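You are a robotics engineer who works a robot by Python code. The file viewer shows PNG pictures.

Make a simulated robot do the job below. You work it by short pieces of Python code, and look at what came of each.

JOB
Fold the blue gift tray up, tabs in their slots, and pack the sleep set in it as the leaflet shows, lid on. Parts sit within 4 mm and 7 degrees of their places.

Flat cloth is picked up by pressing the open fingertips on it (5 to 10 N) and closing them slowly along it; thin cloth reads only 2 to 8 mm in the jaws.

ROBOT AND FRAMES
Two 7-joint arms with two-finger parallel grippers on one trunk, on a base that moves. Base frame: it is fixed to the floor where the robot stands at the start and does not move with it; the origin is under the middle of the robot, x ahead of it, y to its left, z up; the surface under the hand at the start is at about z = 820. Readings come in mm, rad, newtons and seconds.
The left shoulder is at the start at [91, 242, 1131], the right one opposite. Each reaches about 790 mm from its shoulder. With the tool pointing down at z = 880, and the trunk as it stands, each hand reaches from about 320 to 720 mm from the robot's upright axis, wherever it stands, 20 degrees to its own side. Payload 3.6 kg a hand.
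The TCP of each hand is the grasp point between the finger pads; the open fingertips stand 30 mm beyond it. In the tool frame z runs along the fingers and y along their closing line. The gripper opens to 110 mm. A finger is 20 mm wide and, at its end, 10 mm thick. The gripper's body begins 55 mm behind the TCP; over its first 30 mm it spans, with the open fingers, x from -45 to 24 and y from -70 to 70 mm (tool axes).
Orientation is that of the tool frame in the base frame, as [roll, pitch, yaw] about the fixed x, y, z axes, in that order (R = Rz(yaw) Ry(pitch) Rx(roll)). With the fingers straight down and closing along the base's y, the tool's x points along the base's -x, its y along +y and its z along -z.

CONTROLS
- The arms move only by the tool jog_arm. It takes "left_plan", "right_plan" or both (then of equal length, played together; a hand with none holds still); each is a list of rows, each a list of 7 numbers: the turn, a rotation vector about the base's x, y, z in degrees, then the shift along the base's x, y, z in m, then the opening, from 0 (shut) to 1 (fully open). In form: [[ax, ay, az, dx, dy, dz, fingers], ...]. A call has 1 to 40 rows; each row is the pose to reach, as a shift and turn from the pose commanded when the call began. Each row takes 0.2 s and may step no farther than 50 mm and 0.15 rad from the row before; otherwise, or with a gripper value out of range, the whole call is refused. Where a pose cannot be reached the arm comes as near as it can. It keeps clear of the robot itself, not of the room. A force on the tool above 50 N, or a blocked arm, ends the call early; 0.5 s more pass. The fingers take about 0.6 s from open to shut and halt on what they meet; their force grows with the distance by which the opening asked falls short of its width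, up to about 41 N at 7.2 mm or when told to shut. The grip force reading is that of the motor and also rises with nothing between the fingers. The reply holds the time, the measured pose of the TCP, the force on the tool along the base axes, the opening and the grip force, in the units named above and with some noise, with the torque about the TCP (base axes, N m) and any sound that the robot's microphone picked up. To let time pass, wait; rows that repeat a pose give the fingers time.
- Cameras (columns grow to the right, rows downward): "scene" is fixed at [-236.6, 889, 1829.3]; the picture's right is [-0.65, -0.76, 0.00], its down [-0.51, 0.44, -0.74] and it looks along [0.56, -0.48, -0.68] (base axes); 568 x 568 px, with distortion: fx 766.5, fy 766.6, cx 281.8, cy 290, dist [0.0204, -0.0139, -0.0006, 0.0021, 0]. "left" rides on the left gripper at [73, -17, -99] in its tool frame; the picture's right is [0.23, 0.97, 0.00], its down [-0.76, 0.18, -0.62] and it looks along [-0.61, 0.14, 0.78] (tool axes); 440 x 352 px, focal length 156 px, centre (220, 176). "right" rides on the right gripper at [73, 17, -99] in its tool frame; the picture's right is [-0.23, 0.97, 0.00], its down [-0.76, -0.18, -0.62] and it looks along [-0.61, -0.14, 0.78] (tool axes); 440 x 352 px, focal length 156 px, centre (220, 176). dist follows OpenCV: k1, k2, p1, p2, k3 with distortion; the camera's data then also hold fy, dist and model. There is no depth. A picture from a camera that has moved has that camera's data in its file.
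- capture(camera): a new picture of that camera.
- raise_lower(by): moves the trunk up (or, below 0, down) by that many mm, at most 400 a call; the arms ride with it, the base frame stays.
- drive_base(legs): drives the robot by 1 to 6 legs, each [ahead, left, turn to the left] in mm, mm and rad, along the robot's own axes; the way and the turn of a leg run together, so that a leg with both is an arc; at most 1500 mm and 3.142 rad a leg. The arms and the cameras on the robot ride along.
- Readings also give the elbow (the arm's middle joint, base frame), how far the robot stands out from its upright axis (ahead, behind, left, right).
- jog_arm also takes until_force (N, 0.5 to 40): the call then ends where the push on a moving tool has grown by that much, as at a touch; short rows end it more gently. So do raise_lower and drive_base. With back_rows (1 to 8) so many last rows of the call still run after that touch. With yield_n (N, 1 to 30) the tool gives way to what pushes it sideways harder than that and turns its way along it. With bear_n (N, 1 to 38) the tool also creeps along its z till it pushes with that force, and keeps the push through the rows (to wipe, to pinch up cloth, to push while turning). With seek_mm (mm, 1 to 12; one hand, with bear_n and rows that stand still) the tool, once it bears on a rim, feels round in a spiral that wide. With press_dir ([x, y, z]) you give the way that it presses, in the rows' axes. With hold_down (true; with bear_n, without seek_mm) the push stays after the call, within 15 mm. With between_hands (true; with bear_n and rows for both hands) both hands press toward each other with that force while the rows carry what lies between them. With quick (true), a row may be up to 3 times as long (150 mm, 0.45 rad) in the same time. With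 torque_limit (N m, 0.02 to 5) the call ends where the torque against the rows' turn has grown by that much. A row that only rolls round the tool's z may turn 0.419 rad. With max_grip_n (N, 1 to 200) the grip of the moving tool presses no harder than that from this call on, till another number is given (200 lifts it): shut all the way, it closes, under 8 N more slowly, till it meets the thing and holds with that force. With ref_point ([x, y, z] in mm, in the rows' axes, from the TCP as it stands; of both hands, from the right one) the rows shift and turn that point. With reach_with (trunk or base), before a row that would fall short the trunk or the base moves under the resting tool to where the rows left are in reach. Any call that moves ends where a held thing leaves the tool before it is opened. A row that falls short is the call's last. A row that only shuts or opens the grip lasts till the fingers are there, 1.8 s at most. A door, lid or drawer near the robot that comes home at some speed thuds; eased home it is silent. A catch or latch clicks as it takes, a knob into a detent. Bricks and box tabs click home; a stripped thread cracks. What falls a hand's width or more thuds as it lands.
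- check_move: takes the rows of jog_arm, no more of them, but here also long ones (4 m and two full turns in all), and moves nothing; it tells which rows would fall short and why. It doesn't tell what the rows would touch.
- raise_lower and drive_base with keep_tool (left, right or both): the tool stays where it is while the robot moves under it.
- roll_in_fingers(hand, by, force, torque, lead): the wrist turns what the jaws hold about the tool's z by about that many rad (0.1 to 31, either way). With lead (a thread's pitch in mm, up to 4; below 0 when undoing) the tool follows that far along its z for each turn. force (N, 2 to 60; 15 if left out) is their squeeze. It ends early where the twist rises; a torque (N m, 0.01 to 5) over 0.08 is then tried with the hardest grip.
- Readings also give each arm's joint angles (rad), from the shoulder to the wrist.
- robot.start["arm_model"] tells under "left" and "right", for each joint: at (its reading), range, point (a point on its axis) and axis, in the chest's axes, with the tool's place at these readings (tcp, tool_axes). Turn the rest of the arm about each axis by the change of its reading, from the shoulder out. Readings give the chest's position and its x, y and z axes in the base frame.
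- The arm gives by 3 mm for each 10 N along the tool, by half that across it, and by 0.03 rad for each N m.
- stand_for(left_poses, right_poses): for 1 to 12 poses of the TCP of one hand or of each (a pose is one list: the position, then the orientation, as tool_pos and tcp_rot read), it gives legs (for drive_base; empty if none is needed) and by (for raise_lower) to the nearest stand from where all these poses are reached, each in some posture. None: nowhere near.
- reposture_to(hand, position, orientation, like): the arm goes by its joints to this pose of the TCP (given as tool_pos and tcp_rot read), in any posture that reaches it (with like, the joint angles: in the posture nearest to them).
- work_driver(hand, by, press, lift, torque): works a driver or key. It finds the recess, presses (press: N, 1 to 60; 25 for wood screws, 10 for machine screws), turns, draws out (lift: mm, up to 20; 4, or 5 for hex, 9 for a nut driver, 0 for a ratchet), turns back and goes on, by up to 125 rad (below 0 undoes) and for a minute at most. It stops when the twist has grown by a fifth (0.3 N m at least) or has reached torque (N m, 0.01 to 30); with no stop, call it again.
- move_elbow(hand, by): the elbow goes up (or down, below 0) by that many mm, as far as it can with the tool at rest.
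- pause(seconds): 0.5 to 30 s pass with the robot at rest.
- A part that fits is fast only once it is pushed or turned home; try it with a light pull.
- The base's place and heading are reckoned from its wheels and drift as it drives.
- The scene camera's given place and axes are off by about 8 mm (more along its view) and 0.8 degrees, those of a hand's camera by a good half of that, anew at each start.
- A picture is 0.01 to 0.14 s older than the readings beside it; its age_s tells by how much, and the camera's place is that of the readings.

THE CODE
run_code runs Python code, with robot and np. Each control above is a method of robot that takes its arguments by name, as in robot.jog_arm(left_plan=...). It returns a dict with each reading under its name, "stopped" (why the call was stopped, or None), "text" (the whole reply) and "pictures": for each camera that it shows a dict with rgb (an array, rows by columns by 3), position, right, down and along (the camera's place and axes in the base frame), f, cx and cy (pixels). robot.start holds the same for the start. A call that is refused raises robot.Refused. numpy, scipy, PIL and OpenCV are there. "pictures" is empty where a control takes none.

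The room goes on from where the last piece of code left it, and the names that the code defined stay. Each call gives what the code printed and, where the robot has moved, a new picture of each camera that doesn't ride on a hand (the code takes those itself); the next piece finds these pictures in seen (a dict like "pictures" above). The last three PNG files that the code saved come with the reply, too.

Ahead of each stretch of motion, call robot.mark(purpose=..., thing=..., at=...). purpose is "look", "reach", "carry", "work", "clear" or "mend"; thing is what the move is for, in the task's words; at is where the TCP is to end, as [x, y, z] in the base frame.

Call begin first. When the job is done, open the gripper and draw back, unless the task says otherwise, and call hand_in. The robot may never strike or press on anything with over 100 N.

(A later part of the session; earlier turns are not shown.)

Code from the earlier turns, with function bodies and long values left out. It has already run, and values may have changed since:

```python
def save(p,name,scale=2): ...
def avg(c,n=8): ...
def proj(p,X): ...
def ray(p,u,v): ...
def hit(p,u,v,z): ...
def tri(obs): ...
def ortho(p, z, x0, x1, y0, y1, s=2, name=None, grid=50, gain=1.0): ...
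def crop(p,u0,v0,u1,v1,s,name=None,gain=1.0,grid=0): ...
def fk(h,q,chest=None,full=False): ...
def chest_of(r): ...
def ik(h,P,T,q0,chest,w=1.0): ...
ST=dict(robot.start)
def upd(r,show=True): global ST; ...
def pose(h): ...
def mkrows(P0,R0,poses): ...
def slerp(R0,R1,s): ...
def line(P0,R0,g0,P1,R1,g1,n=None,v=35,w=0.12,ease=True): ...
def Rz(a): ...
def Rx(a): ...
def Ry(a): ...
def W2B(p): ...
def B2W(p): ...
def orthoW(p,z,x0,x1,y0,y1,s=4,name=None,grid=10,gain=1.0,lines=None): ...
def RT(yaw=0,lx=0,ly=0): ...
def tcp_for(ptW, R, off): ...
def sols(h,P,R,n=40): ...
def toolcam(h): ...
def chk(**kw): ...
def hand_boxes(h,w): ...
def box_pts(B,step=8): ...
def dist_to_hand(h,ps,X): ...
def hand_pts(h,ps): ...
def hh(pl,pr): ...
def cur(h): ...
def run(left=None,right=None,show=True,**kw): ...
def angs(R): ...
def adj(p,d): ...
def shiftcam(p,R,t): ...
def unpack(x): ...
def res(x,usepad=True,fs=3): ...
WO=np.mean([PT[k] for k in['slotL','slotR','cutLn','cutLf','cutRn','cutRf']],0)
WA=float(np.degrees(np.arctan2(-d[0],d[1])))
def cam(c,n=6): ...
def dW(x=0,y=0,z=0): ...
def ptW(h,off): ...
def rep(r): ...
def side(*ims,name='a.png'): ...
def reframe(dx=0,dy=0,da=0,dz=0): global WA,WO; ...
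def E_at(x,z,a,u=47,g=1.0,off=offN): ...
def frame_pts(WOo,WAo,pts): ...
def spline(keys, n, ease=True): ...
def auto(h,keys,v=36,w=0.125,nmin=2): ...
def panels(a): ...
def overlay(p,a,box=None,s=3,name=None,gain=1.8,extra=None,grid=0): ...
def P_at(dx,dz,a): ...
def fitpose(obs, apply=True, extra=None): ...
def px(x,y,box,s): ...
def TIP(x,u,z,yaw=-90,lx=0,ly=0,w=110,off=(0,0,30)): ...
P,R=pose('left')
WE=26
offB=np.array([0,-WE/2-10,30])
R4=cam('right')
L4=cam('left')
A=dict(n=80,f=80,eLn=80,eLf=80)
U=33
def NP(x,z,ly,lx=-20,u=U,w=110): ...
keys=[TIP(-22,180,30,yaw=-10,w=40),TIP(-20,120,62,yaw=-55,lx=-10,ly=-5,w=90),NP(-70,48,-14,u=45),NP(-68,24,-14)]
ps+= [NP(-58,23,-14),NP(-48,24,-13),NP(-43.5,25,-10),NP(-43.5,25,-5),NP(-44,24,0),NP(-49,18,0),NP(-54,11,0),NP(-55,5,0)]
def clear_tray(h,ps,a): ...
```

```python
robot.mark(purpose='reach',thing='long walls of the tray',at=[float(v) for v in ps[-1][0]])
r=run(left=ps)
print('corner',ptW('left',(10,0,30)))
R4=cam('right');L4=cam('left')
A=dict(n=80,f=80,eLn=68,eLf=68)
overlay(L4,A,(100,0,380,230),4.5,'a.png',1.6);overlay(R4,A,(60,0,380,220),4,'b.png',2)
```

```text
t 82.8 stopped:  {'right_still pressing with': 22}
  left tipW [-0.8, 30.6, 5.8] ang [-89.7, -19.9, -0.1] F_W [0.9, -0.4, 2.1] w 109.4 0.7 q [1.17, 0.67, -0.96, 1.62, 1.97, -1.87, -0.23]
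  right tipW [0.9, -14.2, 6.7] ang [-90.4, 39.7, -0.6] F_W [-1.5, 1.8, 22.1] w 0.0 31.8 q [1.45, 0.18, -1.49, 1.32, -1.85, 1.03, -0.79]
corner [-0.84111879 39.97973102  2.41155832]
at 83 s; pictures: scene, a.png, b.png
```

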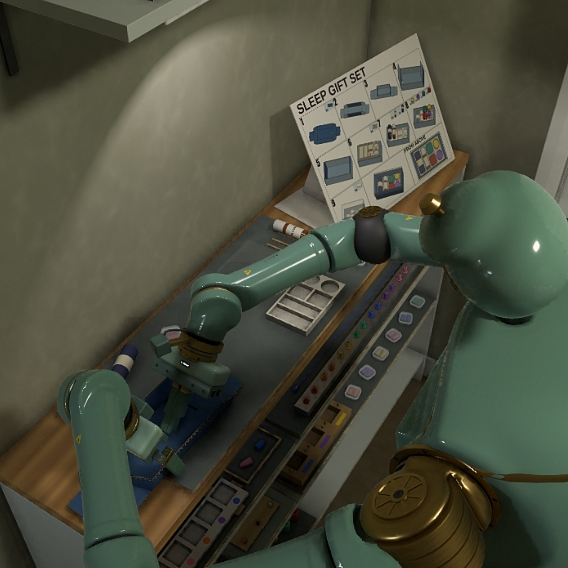

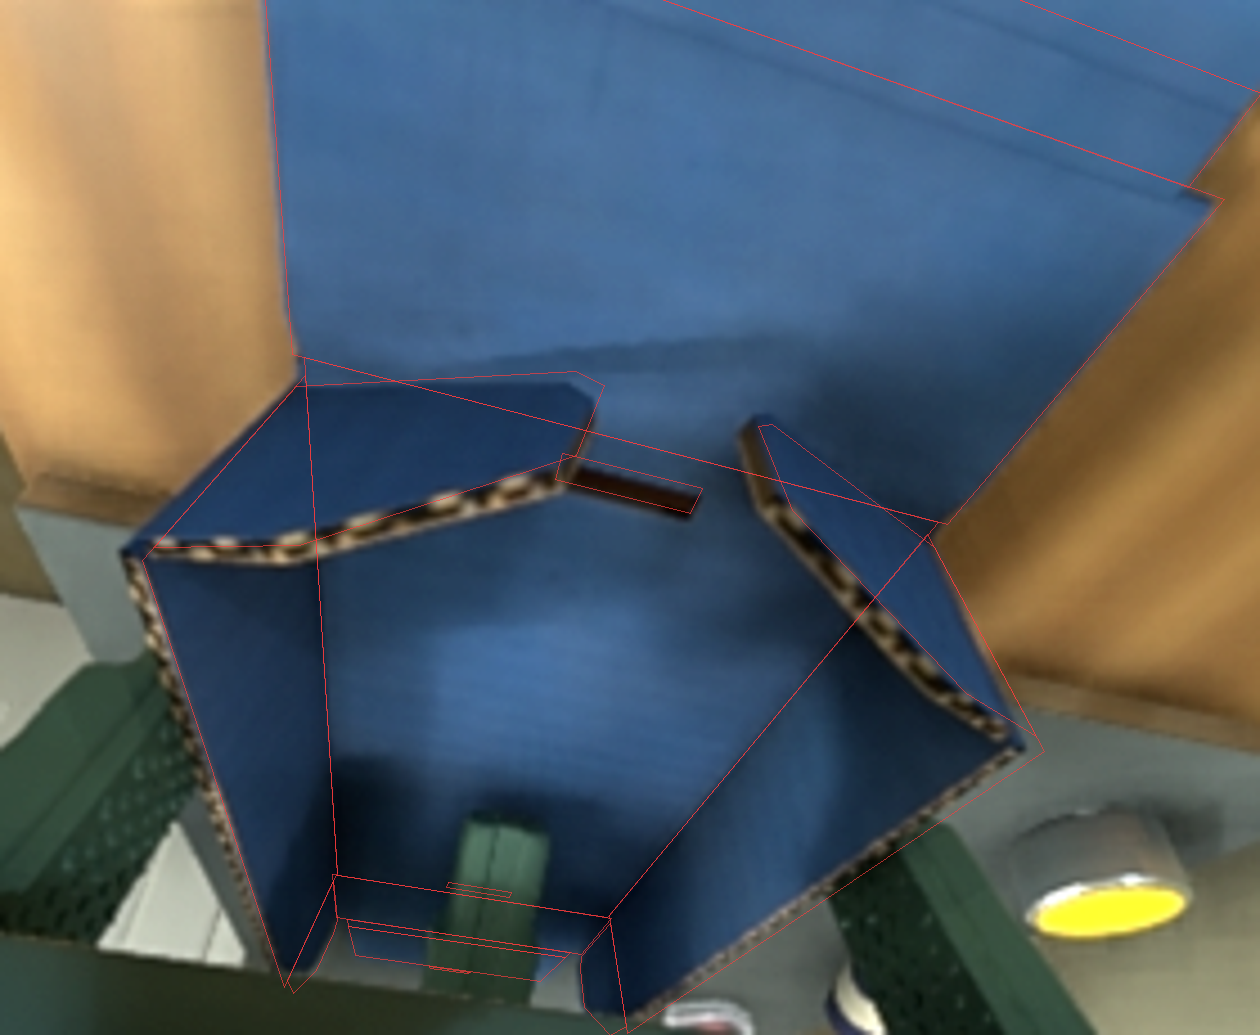

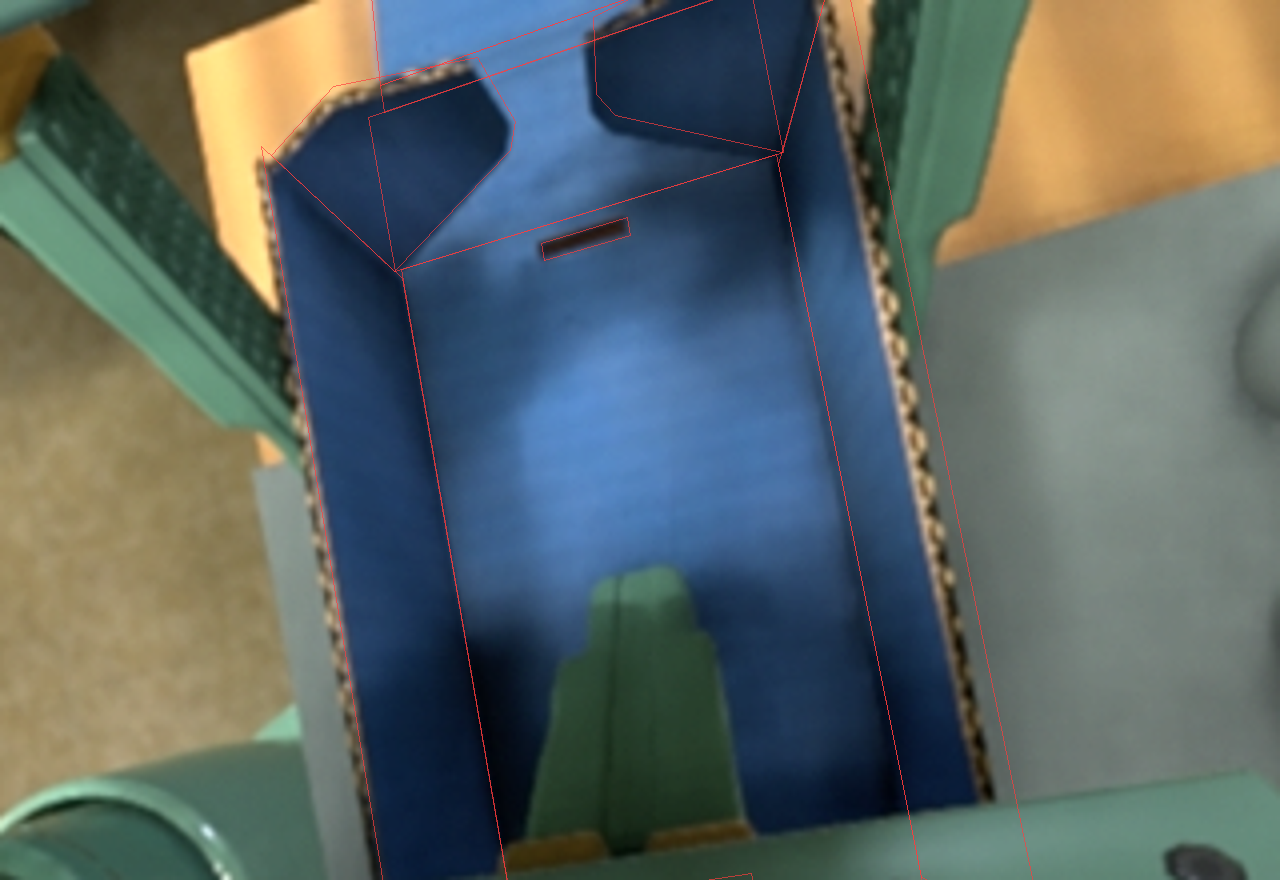

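```python
P,R=pose('left')
robot.mark(purpose='work',thing='long walls of the tray',at=[float(v) for v in P+dW(1,0,-5)])
r=run(left=[(P+dW(.5,0,-2),R,1),(P+dW(1,0,-4),R,1),(P+dW(1,0,-4),R,1),(P+dW(1,0,-4),R,1)],bear_n=5,press_dir=[0,0,-1])
print('corner',ptW('left',(10,0,30)))
P,R=pose('left')
r=run(left=[(P,R,.9),(P,R,.7)],max_grip_n=25)
print('corner',ptW('left',(10,0,30)))
R4=cam('right');L4=cam('left')
A=dict(n=90,f=90,eLn=70,eLf=70)
overlay(L4,A,(100,0,380,230),4.5,'a.png',1.6);overlay(R4,A,(60,0,380,220),4,'b.png',2)
```

```text
t 83.8 stopped:  {'left_mean force': [-0.14, -0.29, 3.51], 'right_mean force': [-0.57, 0.82, 21.51], 'right_still pressing with': 22}
  left tipW [-2.2, 31.0, 0.7] ang [-89.7, -19.9, -0.1] F_W [-0.2, -1.4, 4.5] w 109.4 0.7 q [1.16, 0.67, -0.96, 1.61, 1.96, -1.86, -0.24]
  right tipW [0.9, -14.2, 6.7] ang [-90.4, 39.7, -0.6] F_W [0.2, 1.5, 20.8] w 0.0 31.7 q [1.44, 0.18, -1.49, 1.32, -1.85, 1.03, -0.79]
corner [-2.2851612  40.38561467 -2.68844168]
t 85.0 stopped:  {'left_mean force': [0.61, -0.62, 4.57], 'right_mean force': [-0.53, 0.55, 21.46], 'right_still pressing with': 22}
  left tipW [0.6, 30.6, 2.5] ang [-89.5, -19.9, -0.2] F_W [3.1, -1.0, 4.0] w 94.7 21.7 q [1.16, 0.67, -0.96, 1.61, 1.96, -1.86, -0.24]
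  right tipW [0.7, -14.2, 6.7] ang [-90.4, 39.7, -0.6] F_W [-0.7, 0.2, 21.7] w 0.0 31.2 q [1.45, 0.18, -1.49, 1.32, -1.85, 1.03, -0.79]
corner [ 0.55044344 39.98170429 -0.88759669]
at 85 s; pictures: scene, a.png, b.png
```

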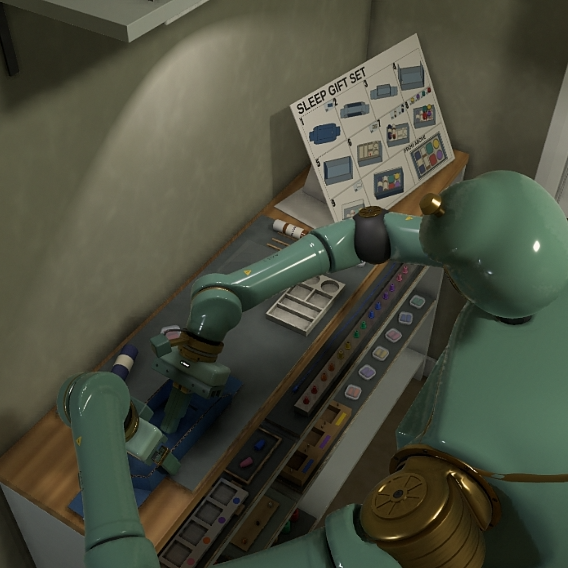

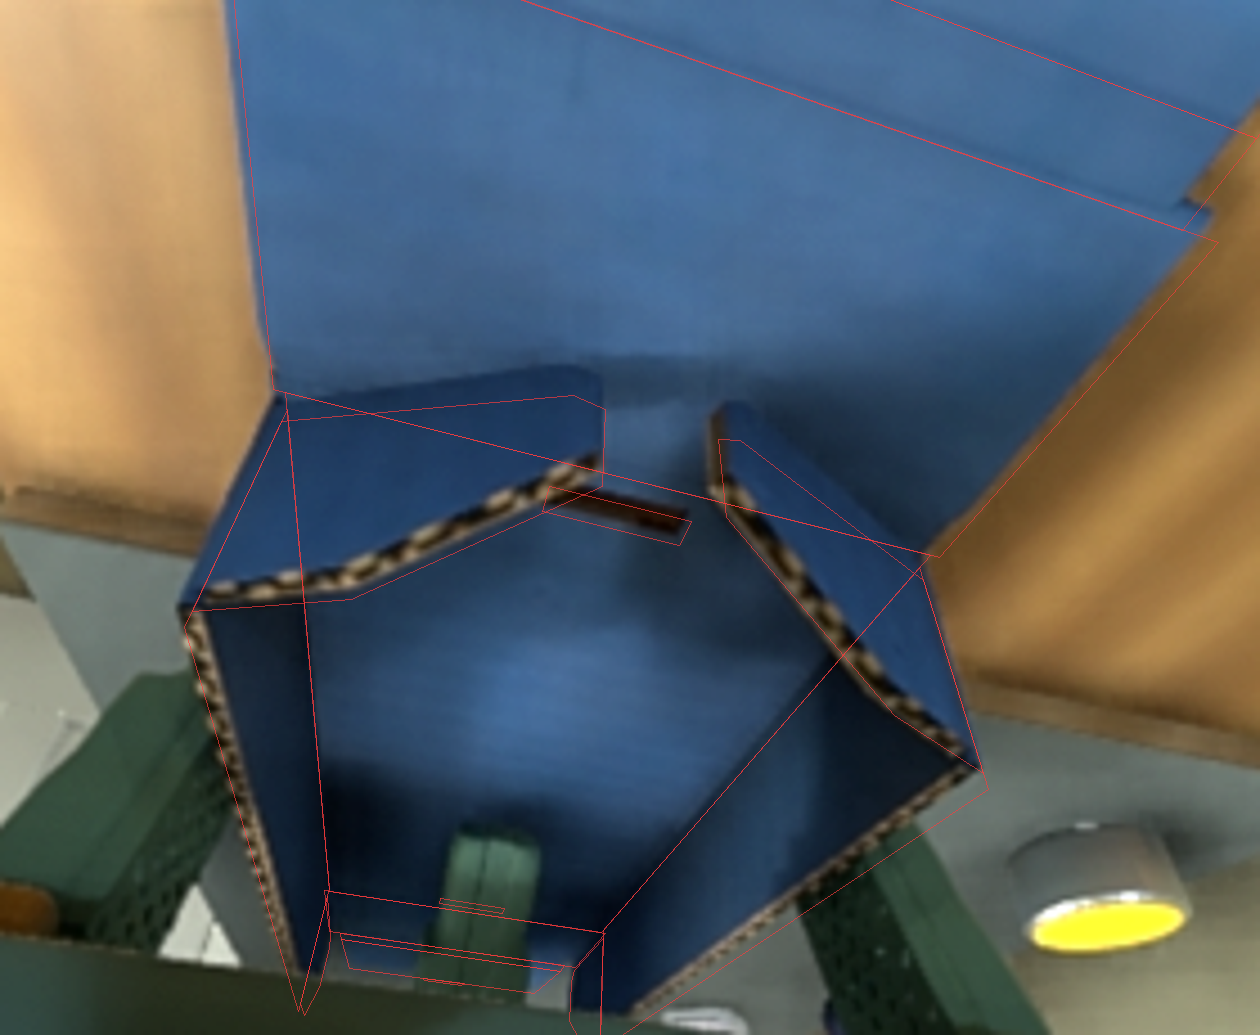

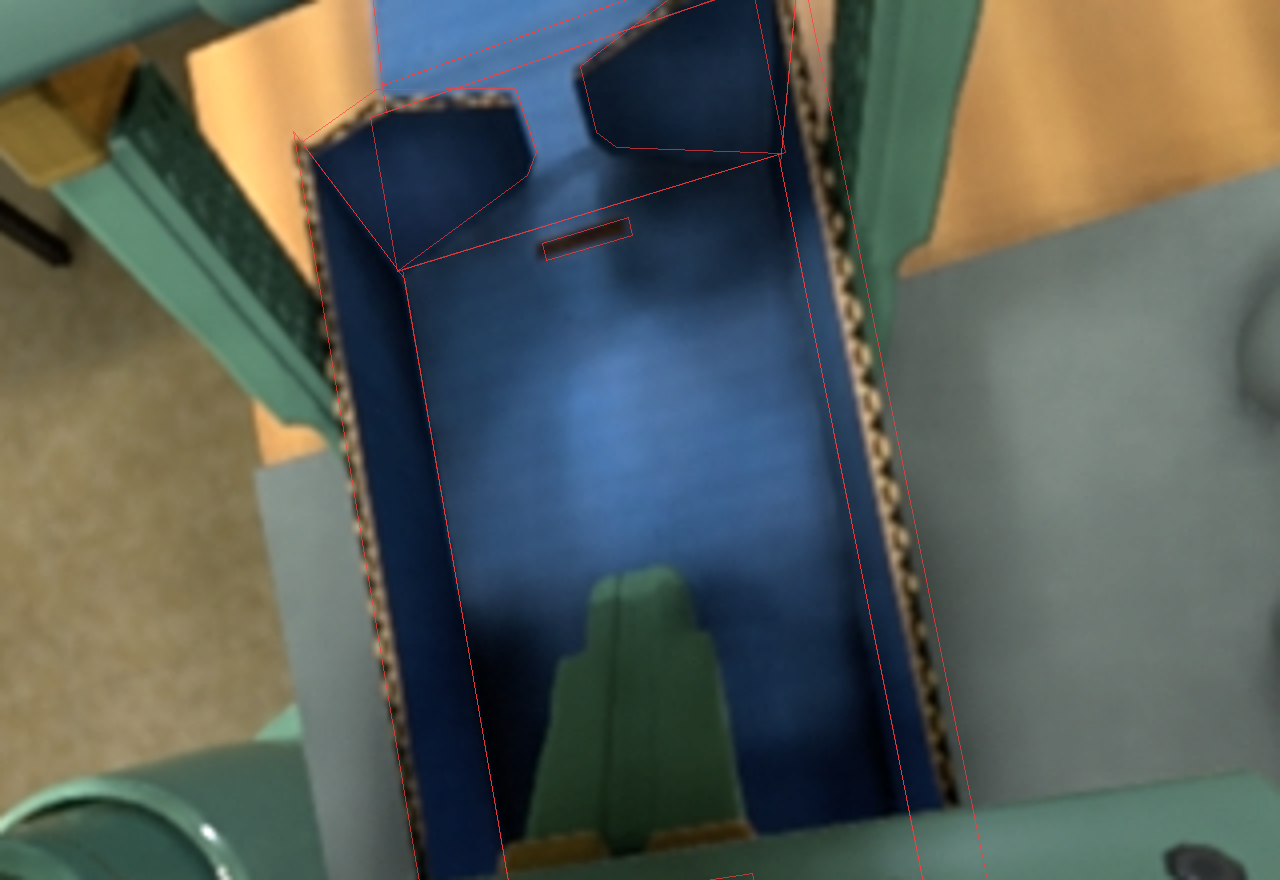

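```python
def RE(u,w,z=23,lx=25): return TIP(0,u,z,lx=lx,w=w,off=(10,0,30))
P,R=pose('right')
keys=[(P+dW(0,-6,24),R,0.0),RE(-45,20,z=66,lx=34),RE(-88,100,z=60,lx=27),RE(-100,108,z=42),RE(-100,108,z=24)]
ps=auto('right',keys,v=24,w=.1)
print(len(ps));print(clear_tray('right',ps,dict(n=90,f=90,eLn=68,eLf=68)))
ps2=[RE(*k) for k in[(-100,100),(-100,86),(-99,68),(-95,52),(-89,42),(-82,39),(-75,38),(-68,38),(-62,39),(-58,44),(-57,46),(-57,46)]]
print([hh(cur('left'),p) for p in ps+ps2]);chk(right=ps+ps2)
robot.mark(purpose='reach',thing='right corner flaps of the tray',at=[float(v) for v in ps[-1][0]])
r=run(right=ps)
R4=cam('right');S4=cam('scene')
A=dict(n=90,f=90,eLn=70,eLf=70)
overlay(R4,A,(60,0,380,220),4,'a.png',2);overlay(S4,A,(60,320,280,540),5,'b.png',1.8)
```

```text
8
[25.7, 34.5, 32.3, 23.8, 16.3, 17.3, 9.2, 8.0]
[47.1, 58.8, 63.0, 79.4, 99.7, 110.8, 108.8, 103.3, 103.0, 103.0, 102.0, 98.3, 92.7, 86.0, 79.5, 73.0, 67.3, 63.5, 62.5, 62.5]
every row is in reach
t 87.2 stopped:  {}
  left tipW [1.1, 30.7, 2.6] ang [-89.5, -19.9, -0.2] F_W [-1.4, -2.1, 6.7] w 94.6 21.8 q [1.16, 0.67, -0.96, 1.61, 1.96, -1.86, -0.24]
  right tipW [-1.2, -110.4, 8.8] ang [-90.1, 24.4, 0.3] F_W [0.2, -1.2, -0.3] w 108.5 0.1 q [1.61, 0.33, -1.62, 1.48, -1.89, 1.26, -0.78]
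at 87 s; pictures: scene, a.png, b.png
```

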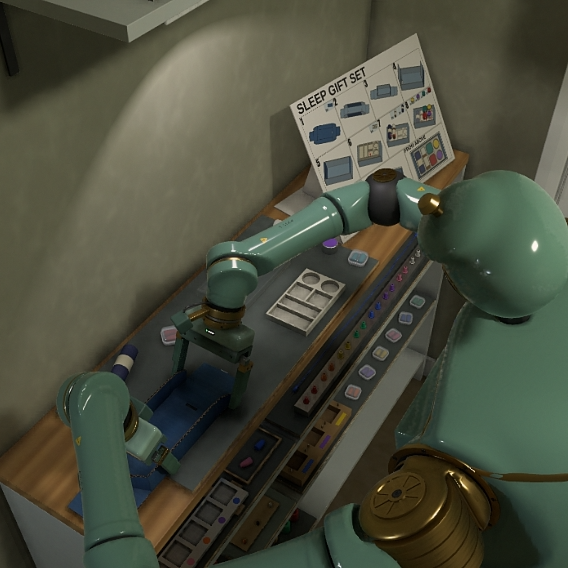

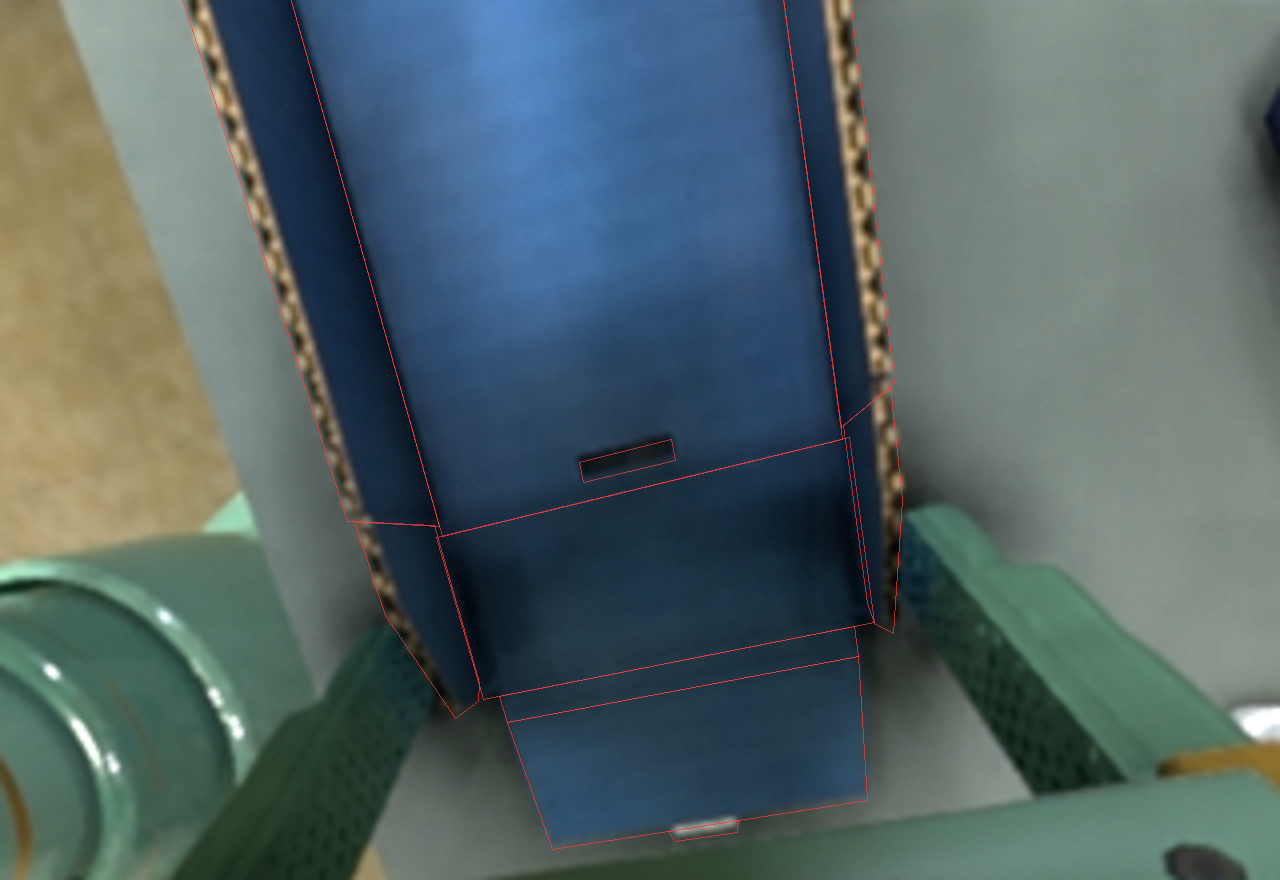

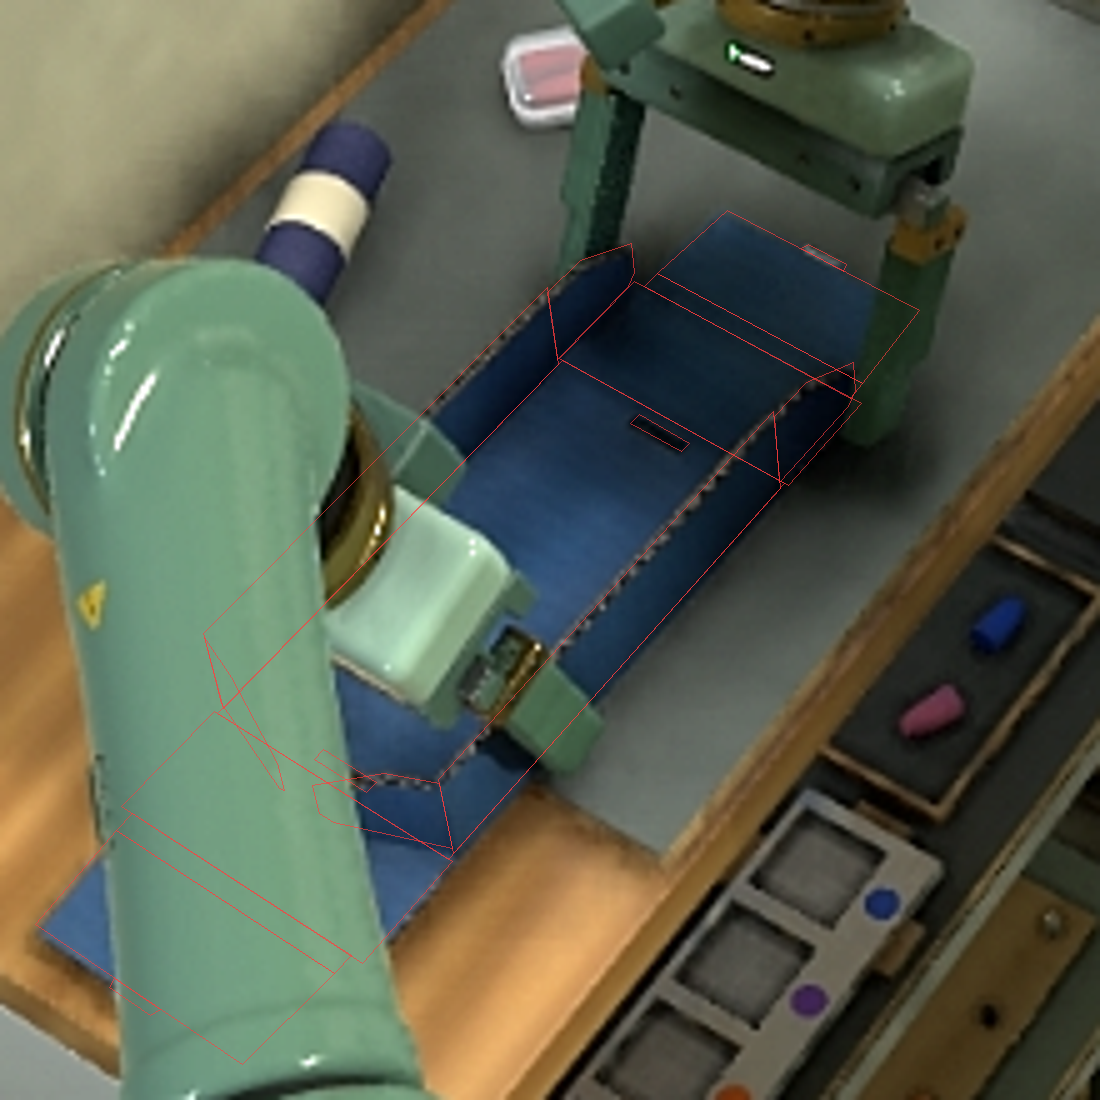

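```python
ps2=[RE(-100,102,z=18),RE(-100,88,z=22)]+[RE(*k) for k in[(-99,70),(-95,53),(-89,43),(-82,39),(-75,38),(-68,38),(-62,39),(-58,44),(-57,46),(-57,46)]]
robot.mark(purpose='work',thing='right corner flaps of the tray',at=[float(v) for v in ps2[-1][0]])
r=run(right=ps2)
R4=cam('right');S4=cam('scene')
A=dict(n=90,f=90,eLn=70,eLf=70,eRn=147,eRf=147)
overlay(R4,A,(60,0,380,220),4,'a.png',2.4);overlay(S4,A,(60,320,280,540),5,'b.png',1.8)
```

```text
t 89.8 stopped:  {}
  left tipW [1.9, 32.7, 2.0] ang [-89.4, -19.8, -0.2] F_W [0.3, 1.5, 6.8] w 94.6 25.2 q [1.17, 0.67, -0.96, 1.6, 1.96, -1.87, -0.24]
  right tipW [1.5, -65.4, 18.7] ang [-90.3, 24.9, 0.1] F_W [-0.5, -2.5, 0.6] w 46.3 0.2 q [1.62, 0.2, -1.61, 1.38, -1.89, 1.27, -0.75]
at 90 s; pictures: scene, a.png, b.png
```

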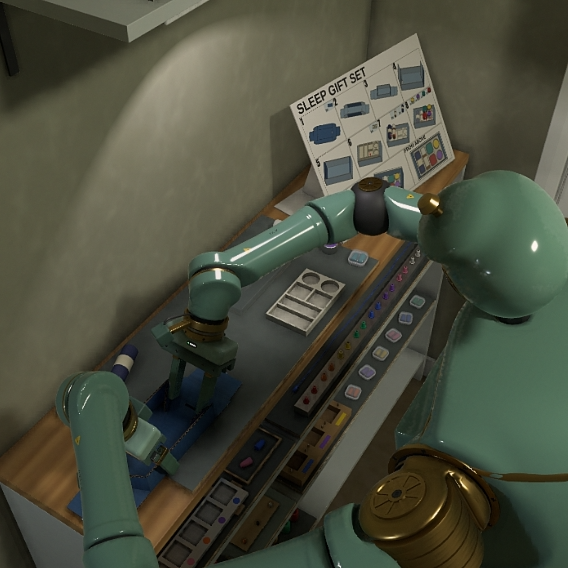

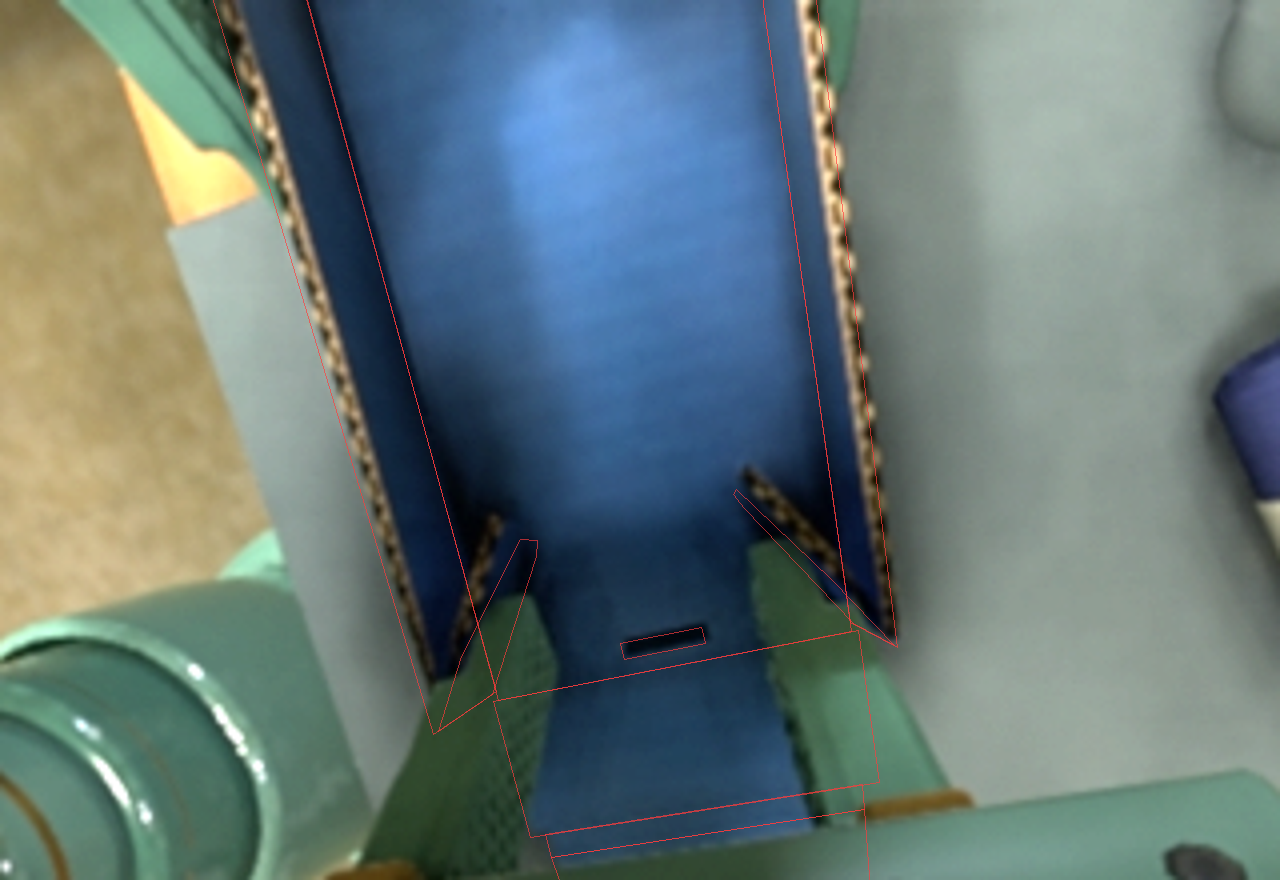

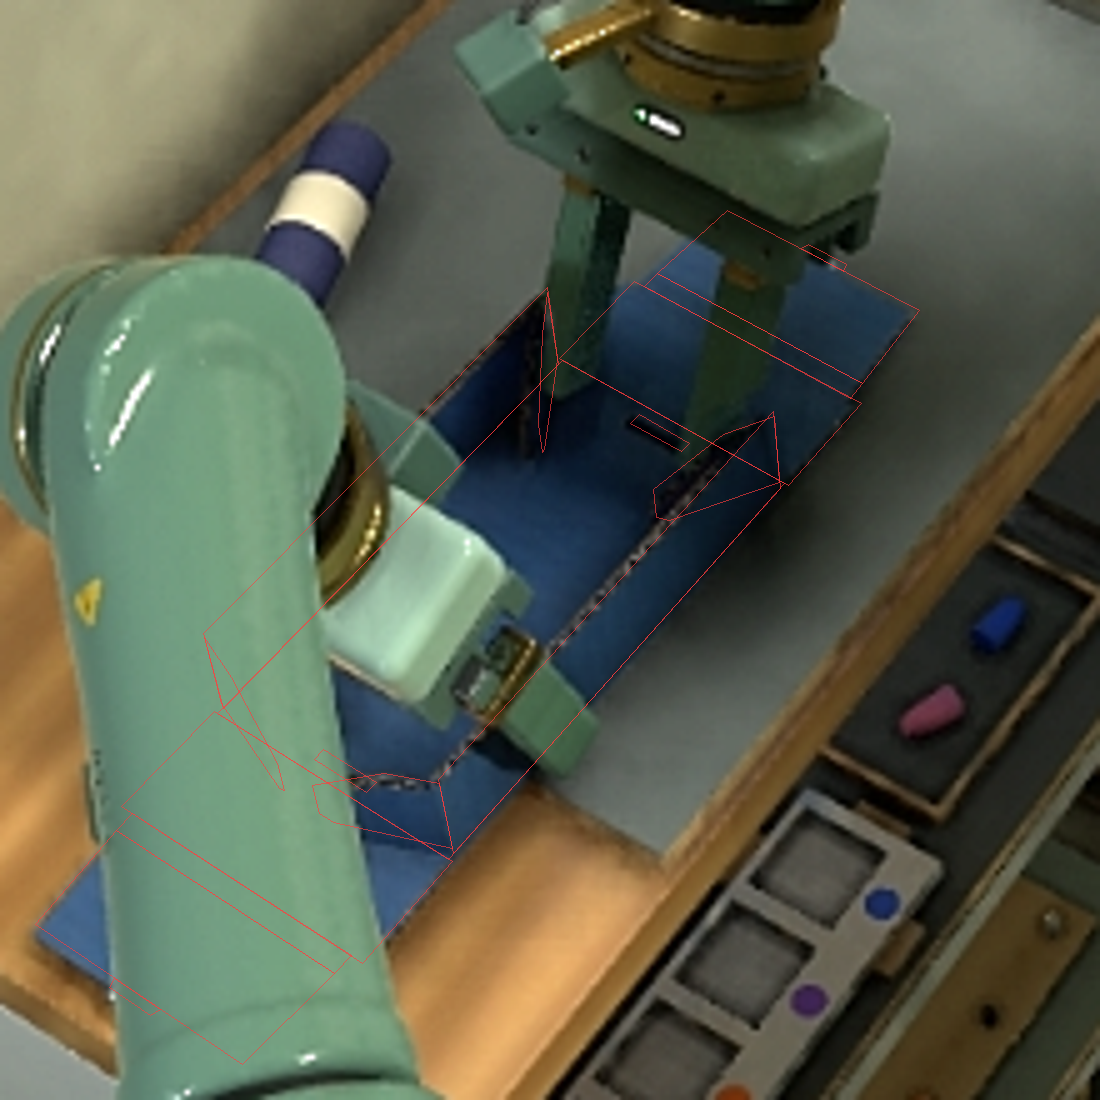

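```python
ps=[RE(-55.5,52),RE(-55,58),RE(-55,61),RE(-55,61),RE(-55,61)]
robot.mark(purpose='work',thing='right corner flaps of the tray',at=[float(v) for v in ps[-1][0]])
r=run(right=ps)
R5=cam('right')
overlay(R5,dict(n=90,f=90,eRn=172,eRf=172),(60,0,380,220),4,'a.png',2.4)
ps=auto('right',[RE(-60,44),RE(-76,36),RE(-100,30,z=26),RE(-125,20,z=36)],v=20)
robot.mark(purpose='clear',thing='right corner flaps of the tray',at=[float(v) for v in ps[-1][0]])
r=run(right=ps)
R4=cam('right');S4=cam('scene')
A=dict(n=90,f=90,eLn=70,eLf=70,eRn=86,eRf=86)
overlay(R4,A,(60,0,380,220),4,'b.png',2.4);overlay(S4,A,(60,320,280,540),5,'c.png',1.8)
```

```text
t 90.8 stopped:  {'left_mean force': [-1.96, 1.58, 6.3], 'right_mean force': [2.59, 0.07, 0.86]}
  left tipW [1.5, 32.4, 2.0] ang [-90.0, -19.7, -0.0] F_W [-1.5, 1.9, 5.4] w 94.6 24.6 q [1.17, 0.67, -0.96, 1.6, 1.96, -1.87, -0.24]
  right tipW [-0.3, -65.0, 18.8] ang [-89.9, 25.0, -0.1] F_W [2.4, -1.3, 1.0] w 60.4 0.1 q [1.62, 0.2, -1.61, 1.39, -1.89, 1.26, -0.75]
t 92.2 stopped:  {}
  left tipW [1.1, 31.4, -0.1] ang [-89.4, -19.8, -0.1] F_W [-0.3, -0.0, 5.3] w 94.8 25.2 q [1.17, 0.67, -0.96, 1.61, 1.96, -1.87, -0.24]
  right tipW [-0.0, -132.9, 32.5] ang [-90.0, 25.0, -0.1] F_W [0.2, -0.2, -0.1] w 20.4 0.1 q [1.64, 0.41, -1.6, 1.55, -1.86, 1.28, -0.8]
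at 92 s; pictures: scene, a.png, b.png, c.png
```

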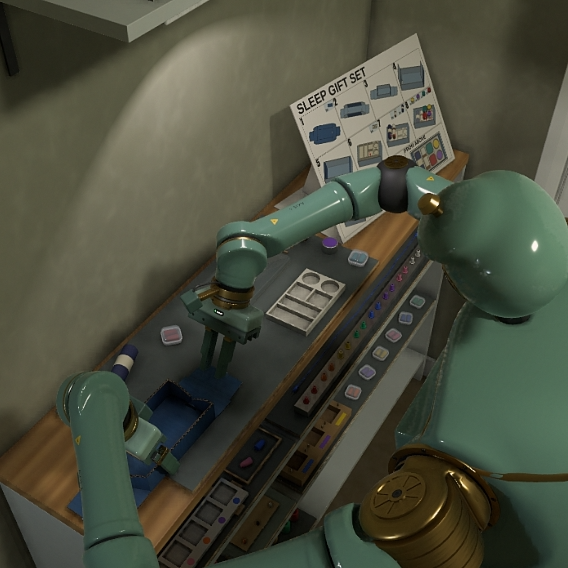

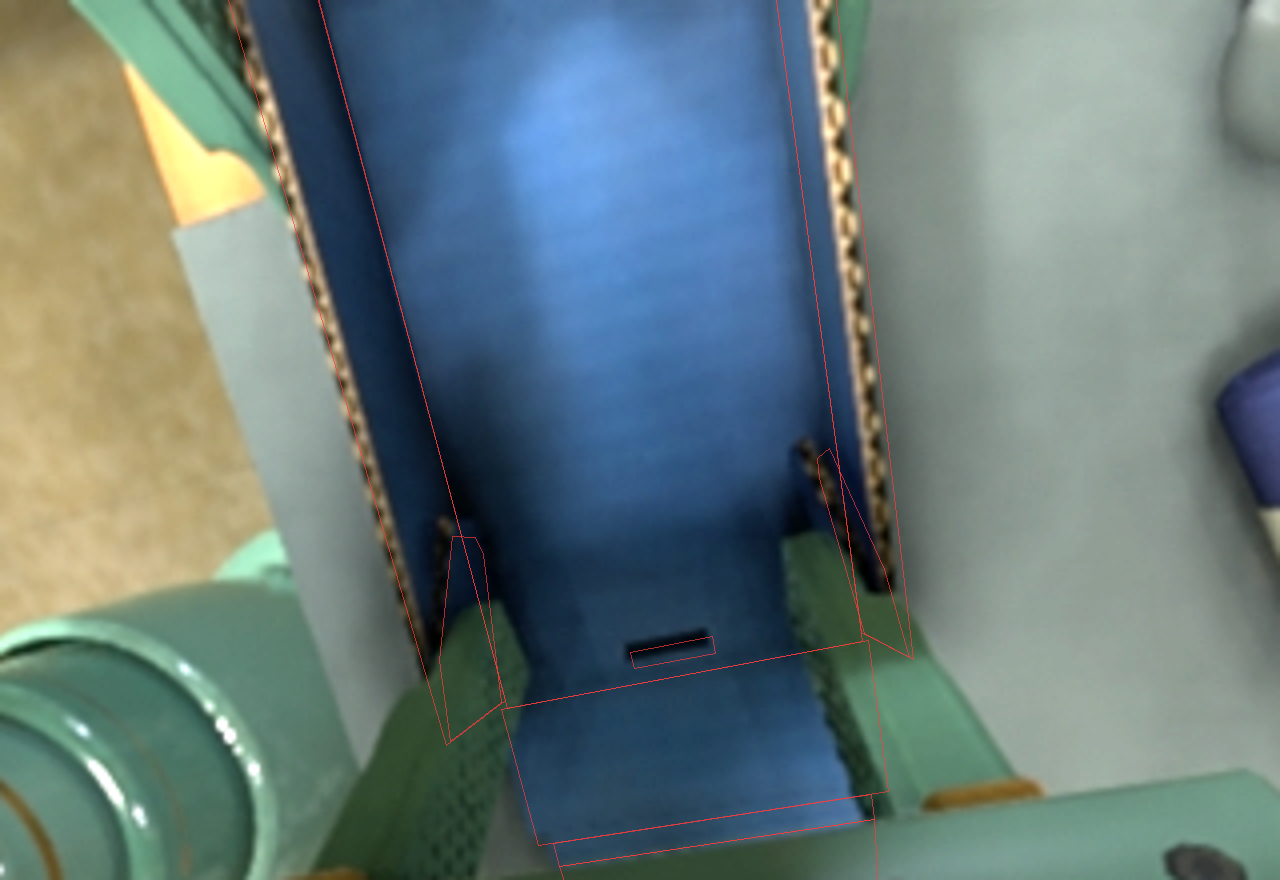

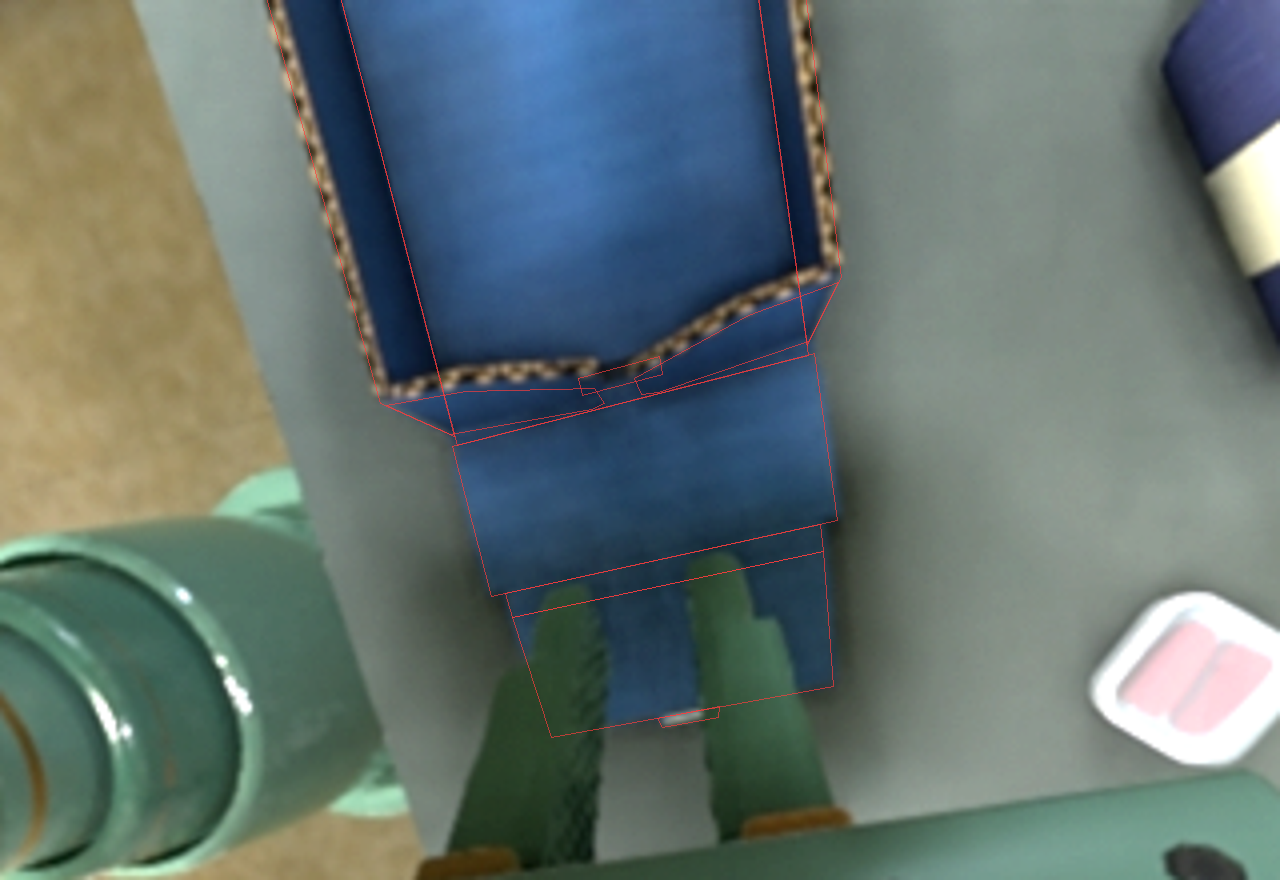

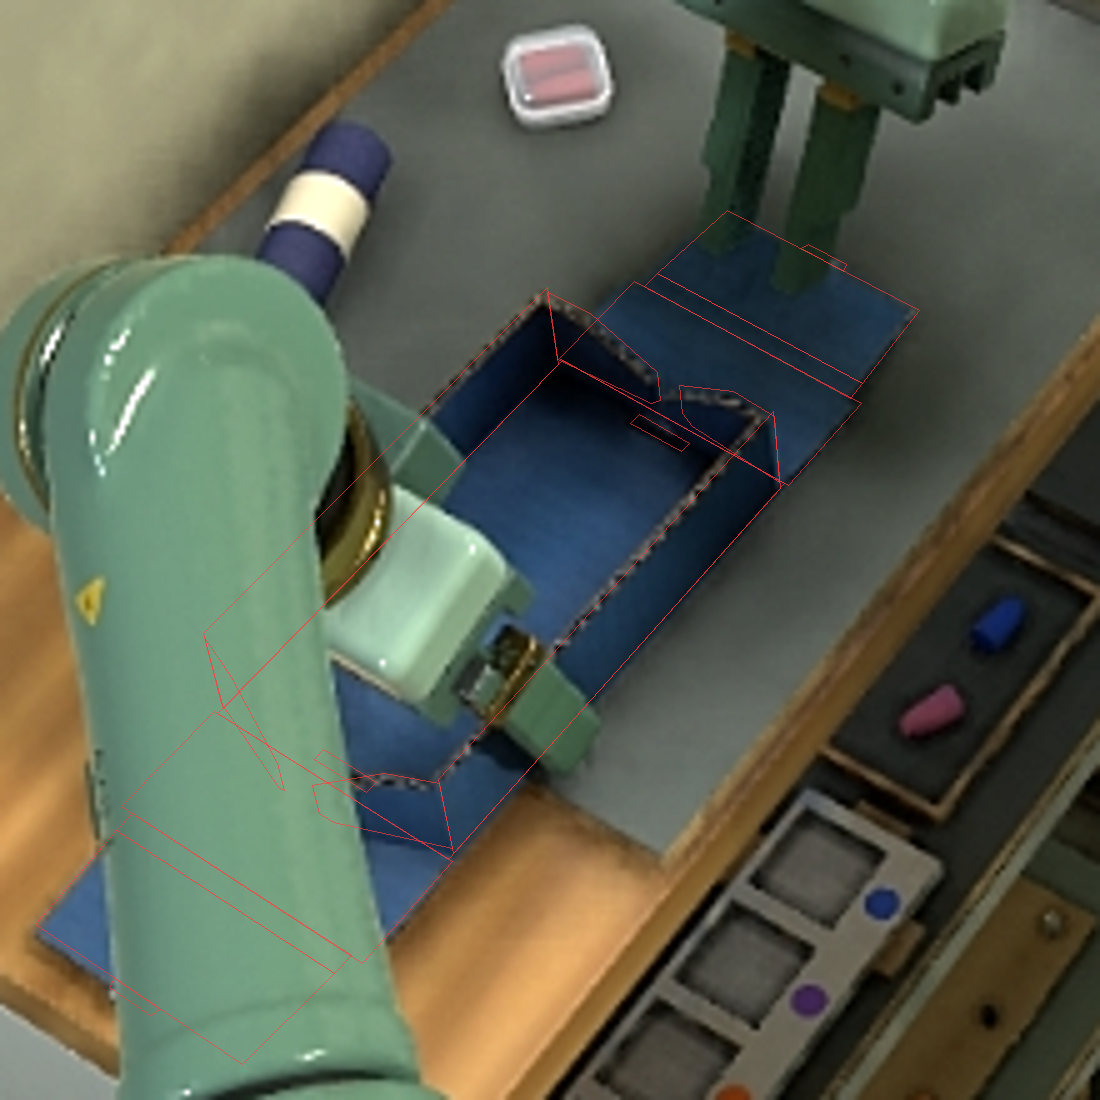

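```python
def ENDP(side,d,z,a,w,ref='B',x=-20):
    # side -1: right end, +1: left end; ref B: inner finger's back edge, E: its pad edge, C: middle
    y={'B':w/2+10,'E':w/2,'C':0}[ref]*(-side)
    return TIP(x,side*d,z,yaw=0,lx=-side*a,w=w,off=(0,y,30))
def endpaths(s):
    up=[ENDP(s,*k) for k in[(157,19.6,25,0),(151,31.7,25,8),(145,40,25,16),(137,47.5,25,24),(129,53,25,28),(119,58,25,30),(107,62.3,23,30),(95,65.5,21,30),(83,66,19,30)]]
    over=[ENDP(s,*k) for k in[(73,65.5,17,30),(64,62,15,30),(56.5,55,12,30),(51,46,10,30)]]+[ENDP(s,58.5,37,8,29,'E')]
    down=[ENDP(s,*k,'E') for k in[(58.5,28,6,28),(60.5,20,4,26),(64,14,2,22),(70,12,0,15),(74,12,0,11)]]
    return up,over,down
WOs,WAs=WO.copy(),WA
PL,RL=pose('left')
reframe(0,-70,0)
up,over,down=endpaths(-1)
start=[ENDP(-1,175,30,25,0),ENDP(-1,163,8,25,0)]
Lhold=(PL+dW(0,-70,0),RL,.7)
print([hh(Lhold,p) for p in up+over+down])
allp=start+up+over+down
chk(right=allp,left=[Lhold]*len(allp))
q=np.array(ST['right_joint angles'])
for p in[start[1],up[3],up[-1],over[-1],down[-1]]:
    q,e=ik('right',p[0],p[1],q,chest_of(ST));print(q.round(2),round(e,2))
WO,WA=WOs,WAs
```

```text
[158.1, 157.9, 157.3, 154.9, 150.7, 141.4, 128.7, 116.3, 102.7, 89.8, 76.8, 62.5, 50.9, 42.2, 35.3, 30.1, 26.0, 24.9, 26.9]
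every row is in reach
[ 1.66  0.72 -1.72  1.76 -1.78  1.16 -2.47] 0.01
[ 1.72  0.7  -1.7   1.78 -1.76  1.22 -2.43] 0.0
[ 1.81  0.5  -1.72  1.7  -1.81  1.33 -2.32] 0.0
[ 1.85  0.26 -1.82  1.55 -1.86  1.44 -2.27] 0.0
[ 1.86  0.17 -1.9   1.47 -1.89  1.51 -2.28] 0.0
at 92 s; pictures: scene
```

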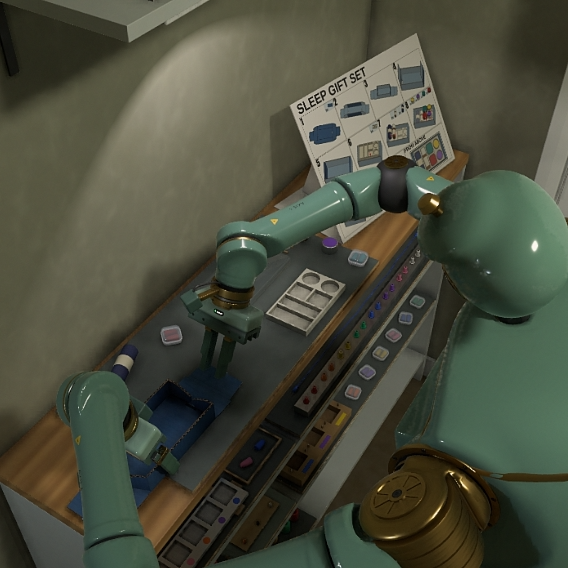

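```python
import inspect
S=cam('scene');L=cam('left');R_=cam('right')
A=dict(n=90,f=90,eLn=69,eLf=69,eRn=89,eRf=89)
crop(S,0,0,568,568,2,'a.png',1.2)
overlay(L,A,None,2.5,'b.png',1.5);overlay(R_,A,None,2.5,'c.png',1.5)
rep(dict(ST))
```

```text
t 92.2 stopped:  {'left_mean force': [-1.96, 1.58, 6.3], 'right_mean force': [2.59, 0.07, 0.86], 'right_still pressing with': 22}
  left tipW [1.1, 31.4, -0.1] ang [-89.4, -19.8, -0.1] F_W [-0.3, -0.0, 5.3] w 94.8 25.2 q [1.17, 0.67, -0.96, 1.61, 1.96, -1.87, -0.24]
  right tipW [-0.0, -132.9, 32.5] ang [-90.0, 25.0, -0.1] F_W [0.2, -0.2, -0.1] w 20.4 0.1 q [1.64, 0.41, -1.6, 1.55, -1.86, 1.28, -0.8]
at 92 s; pictures: a.png, b.png, c.png
```

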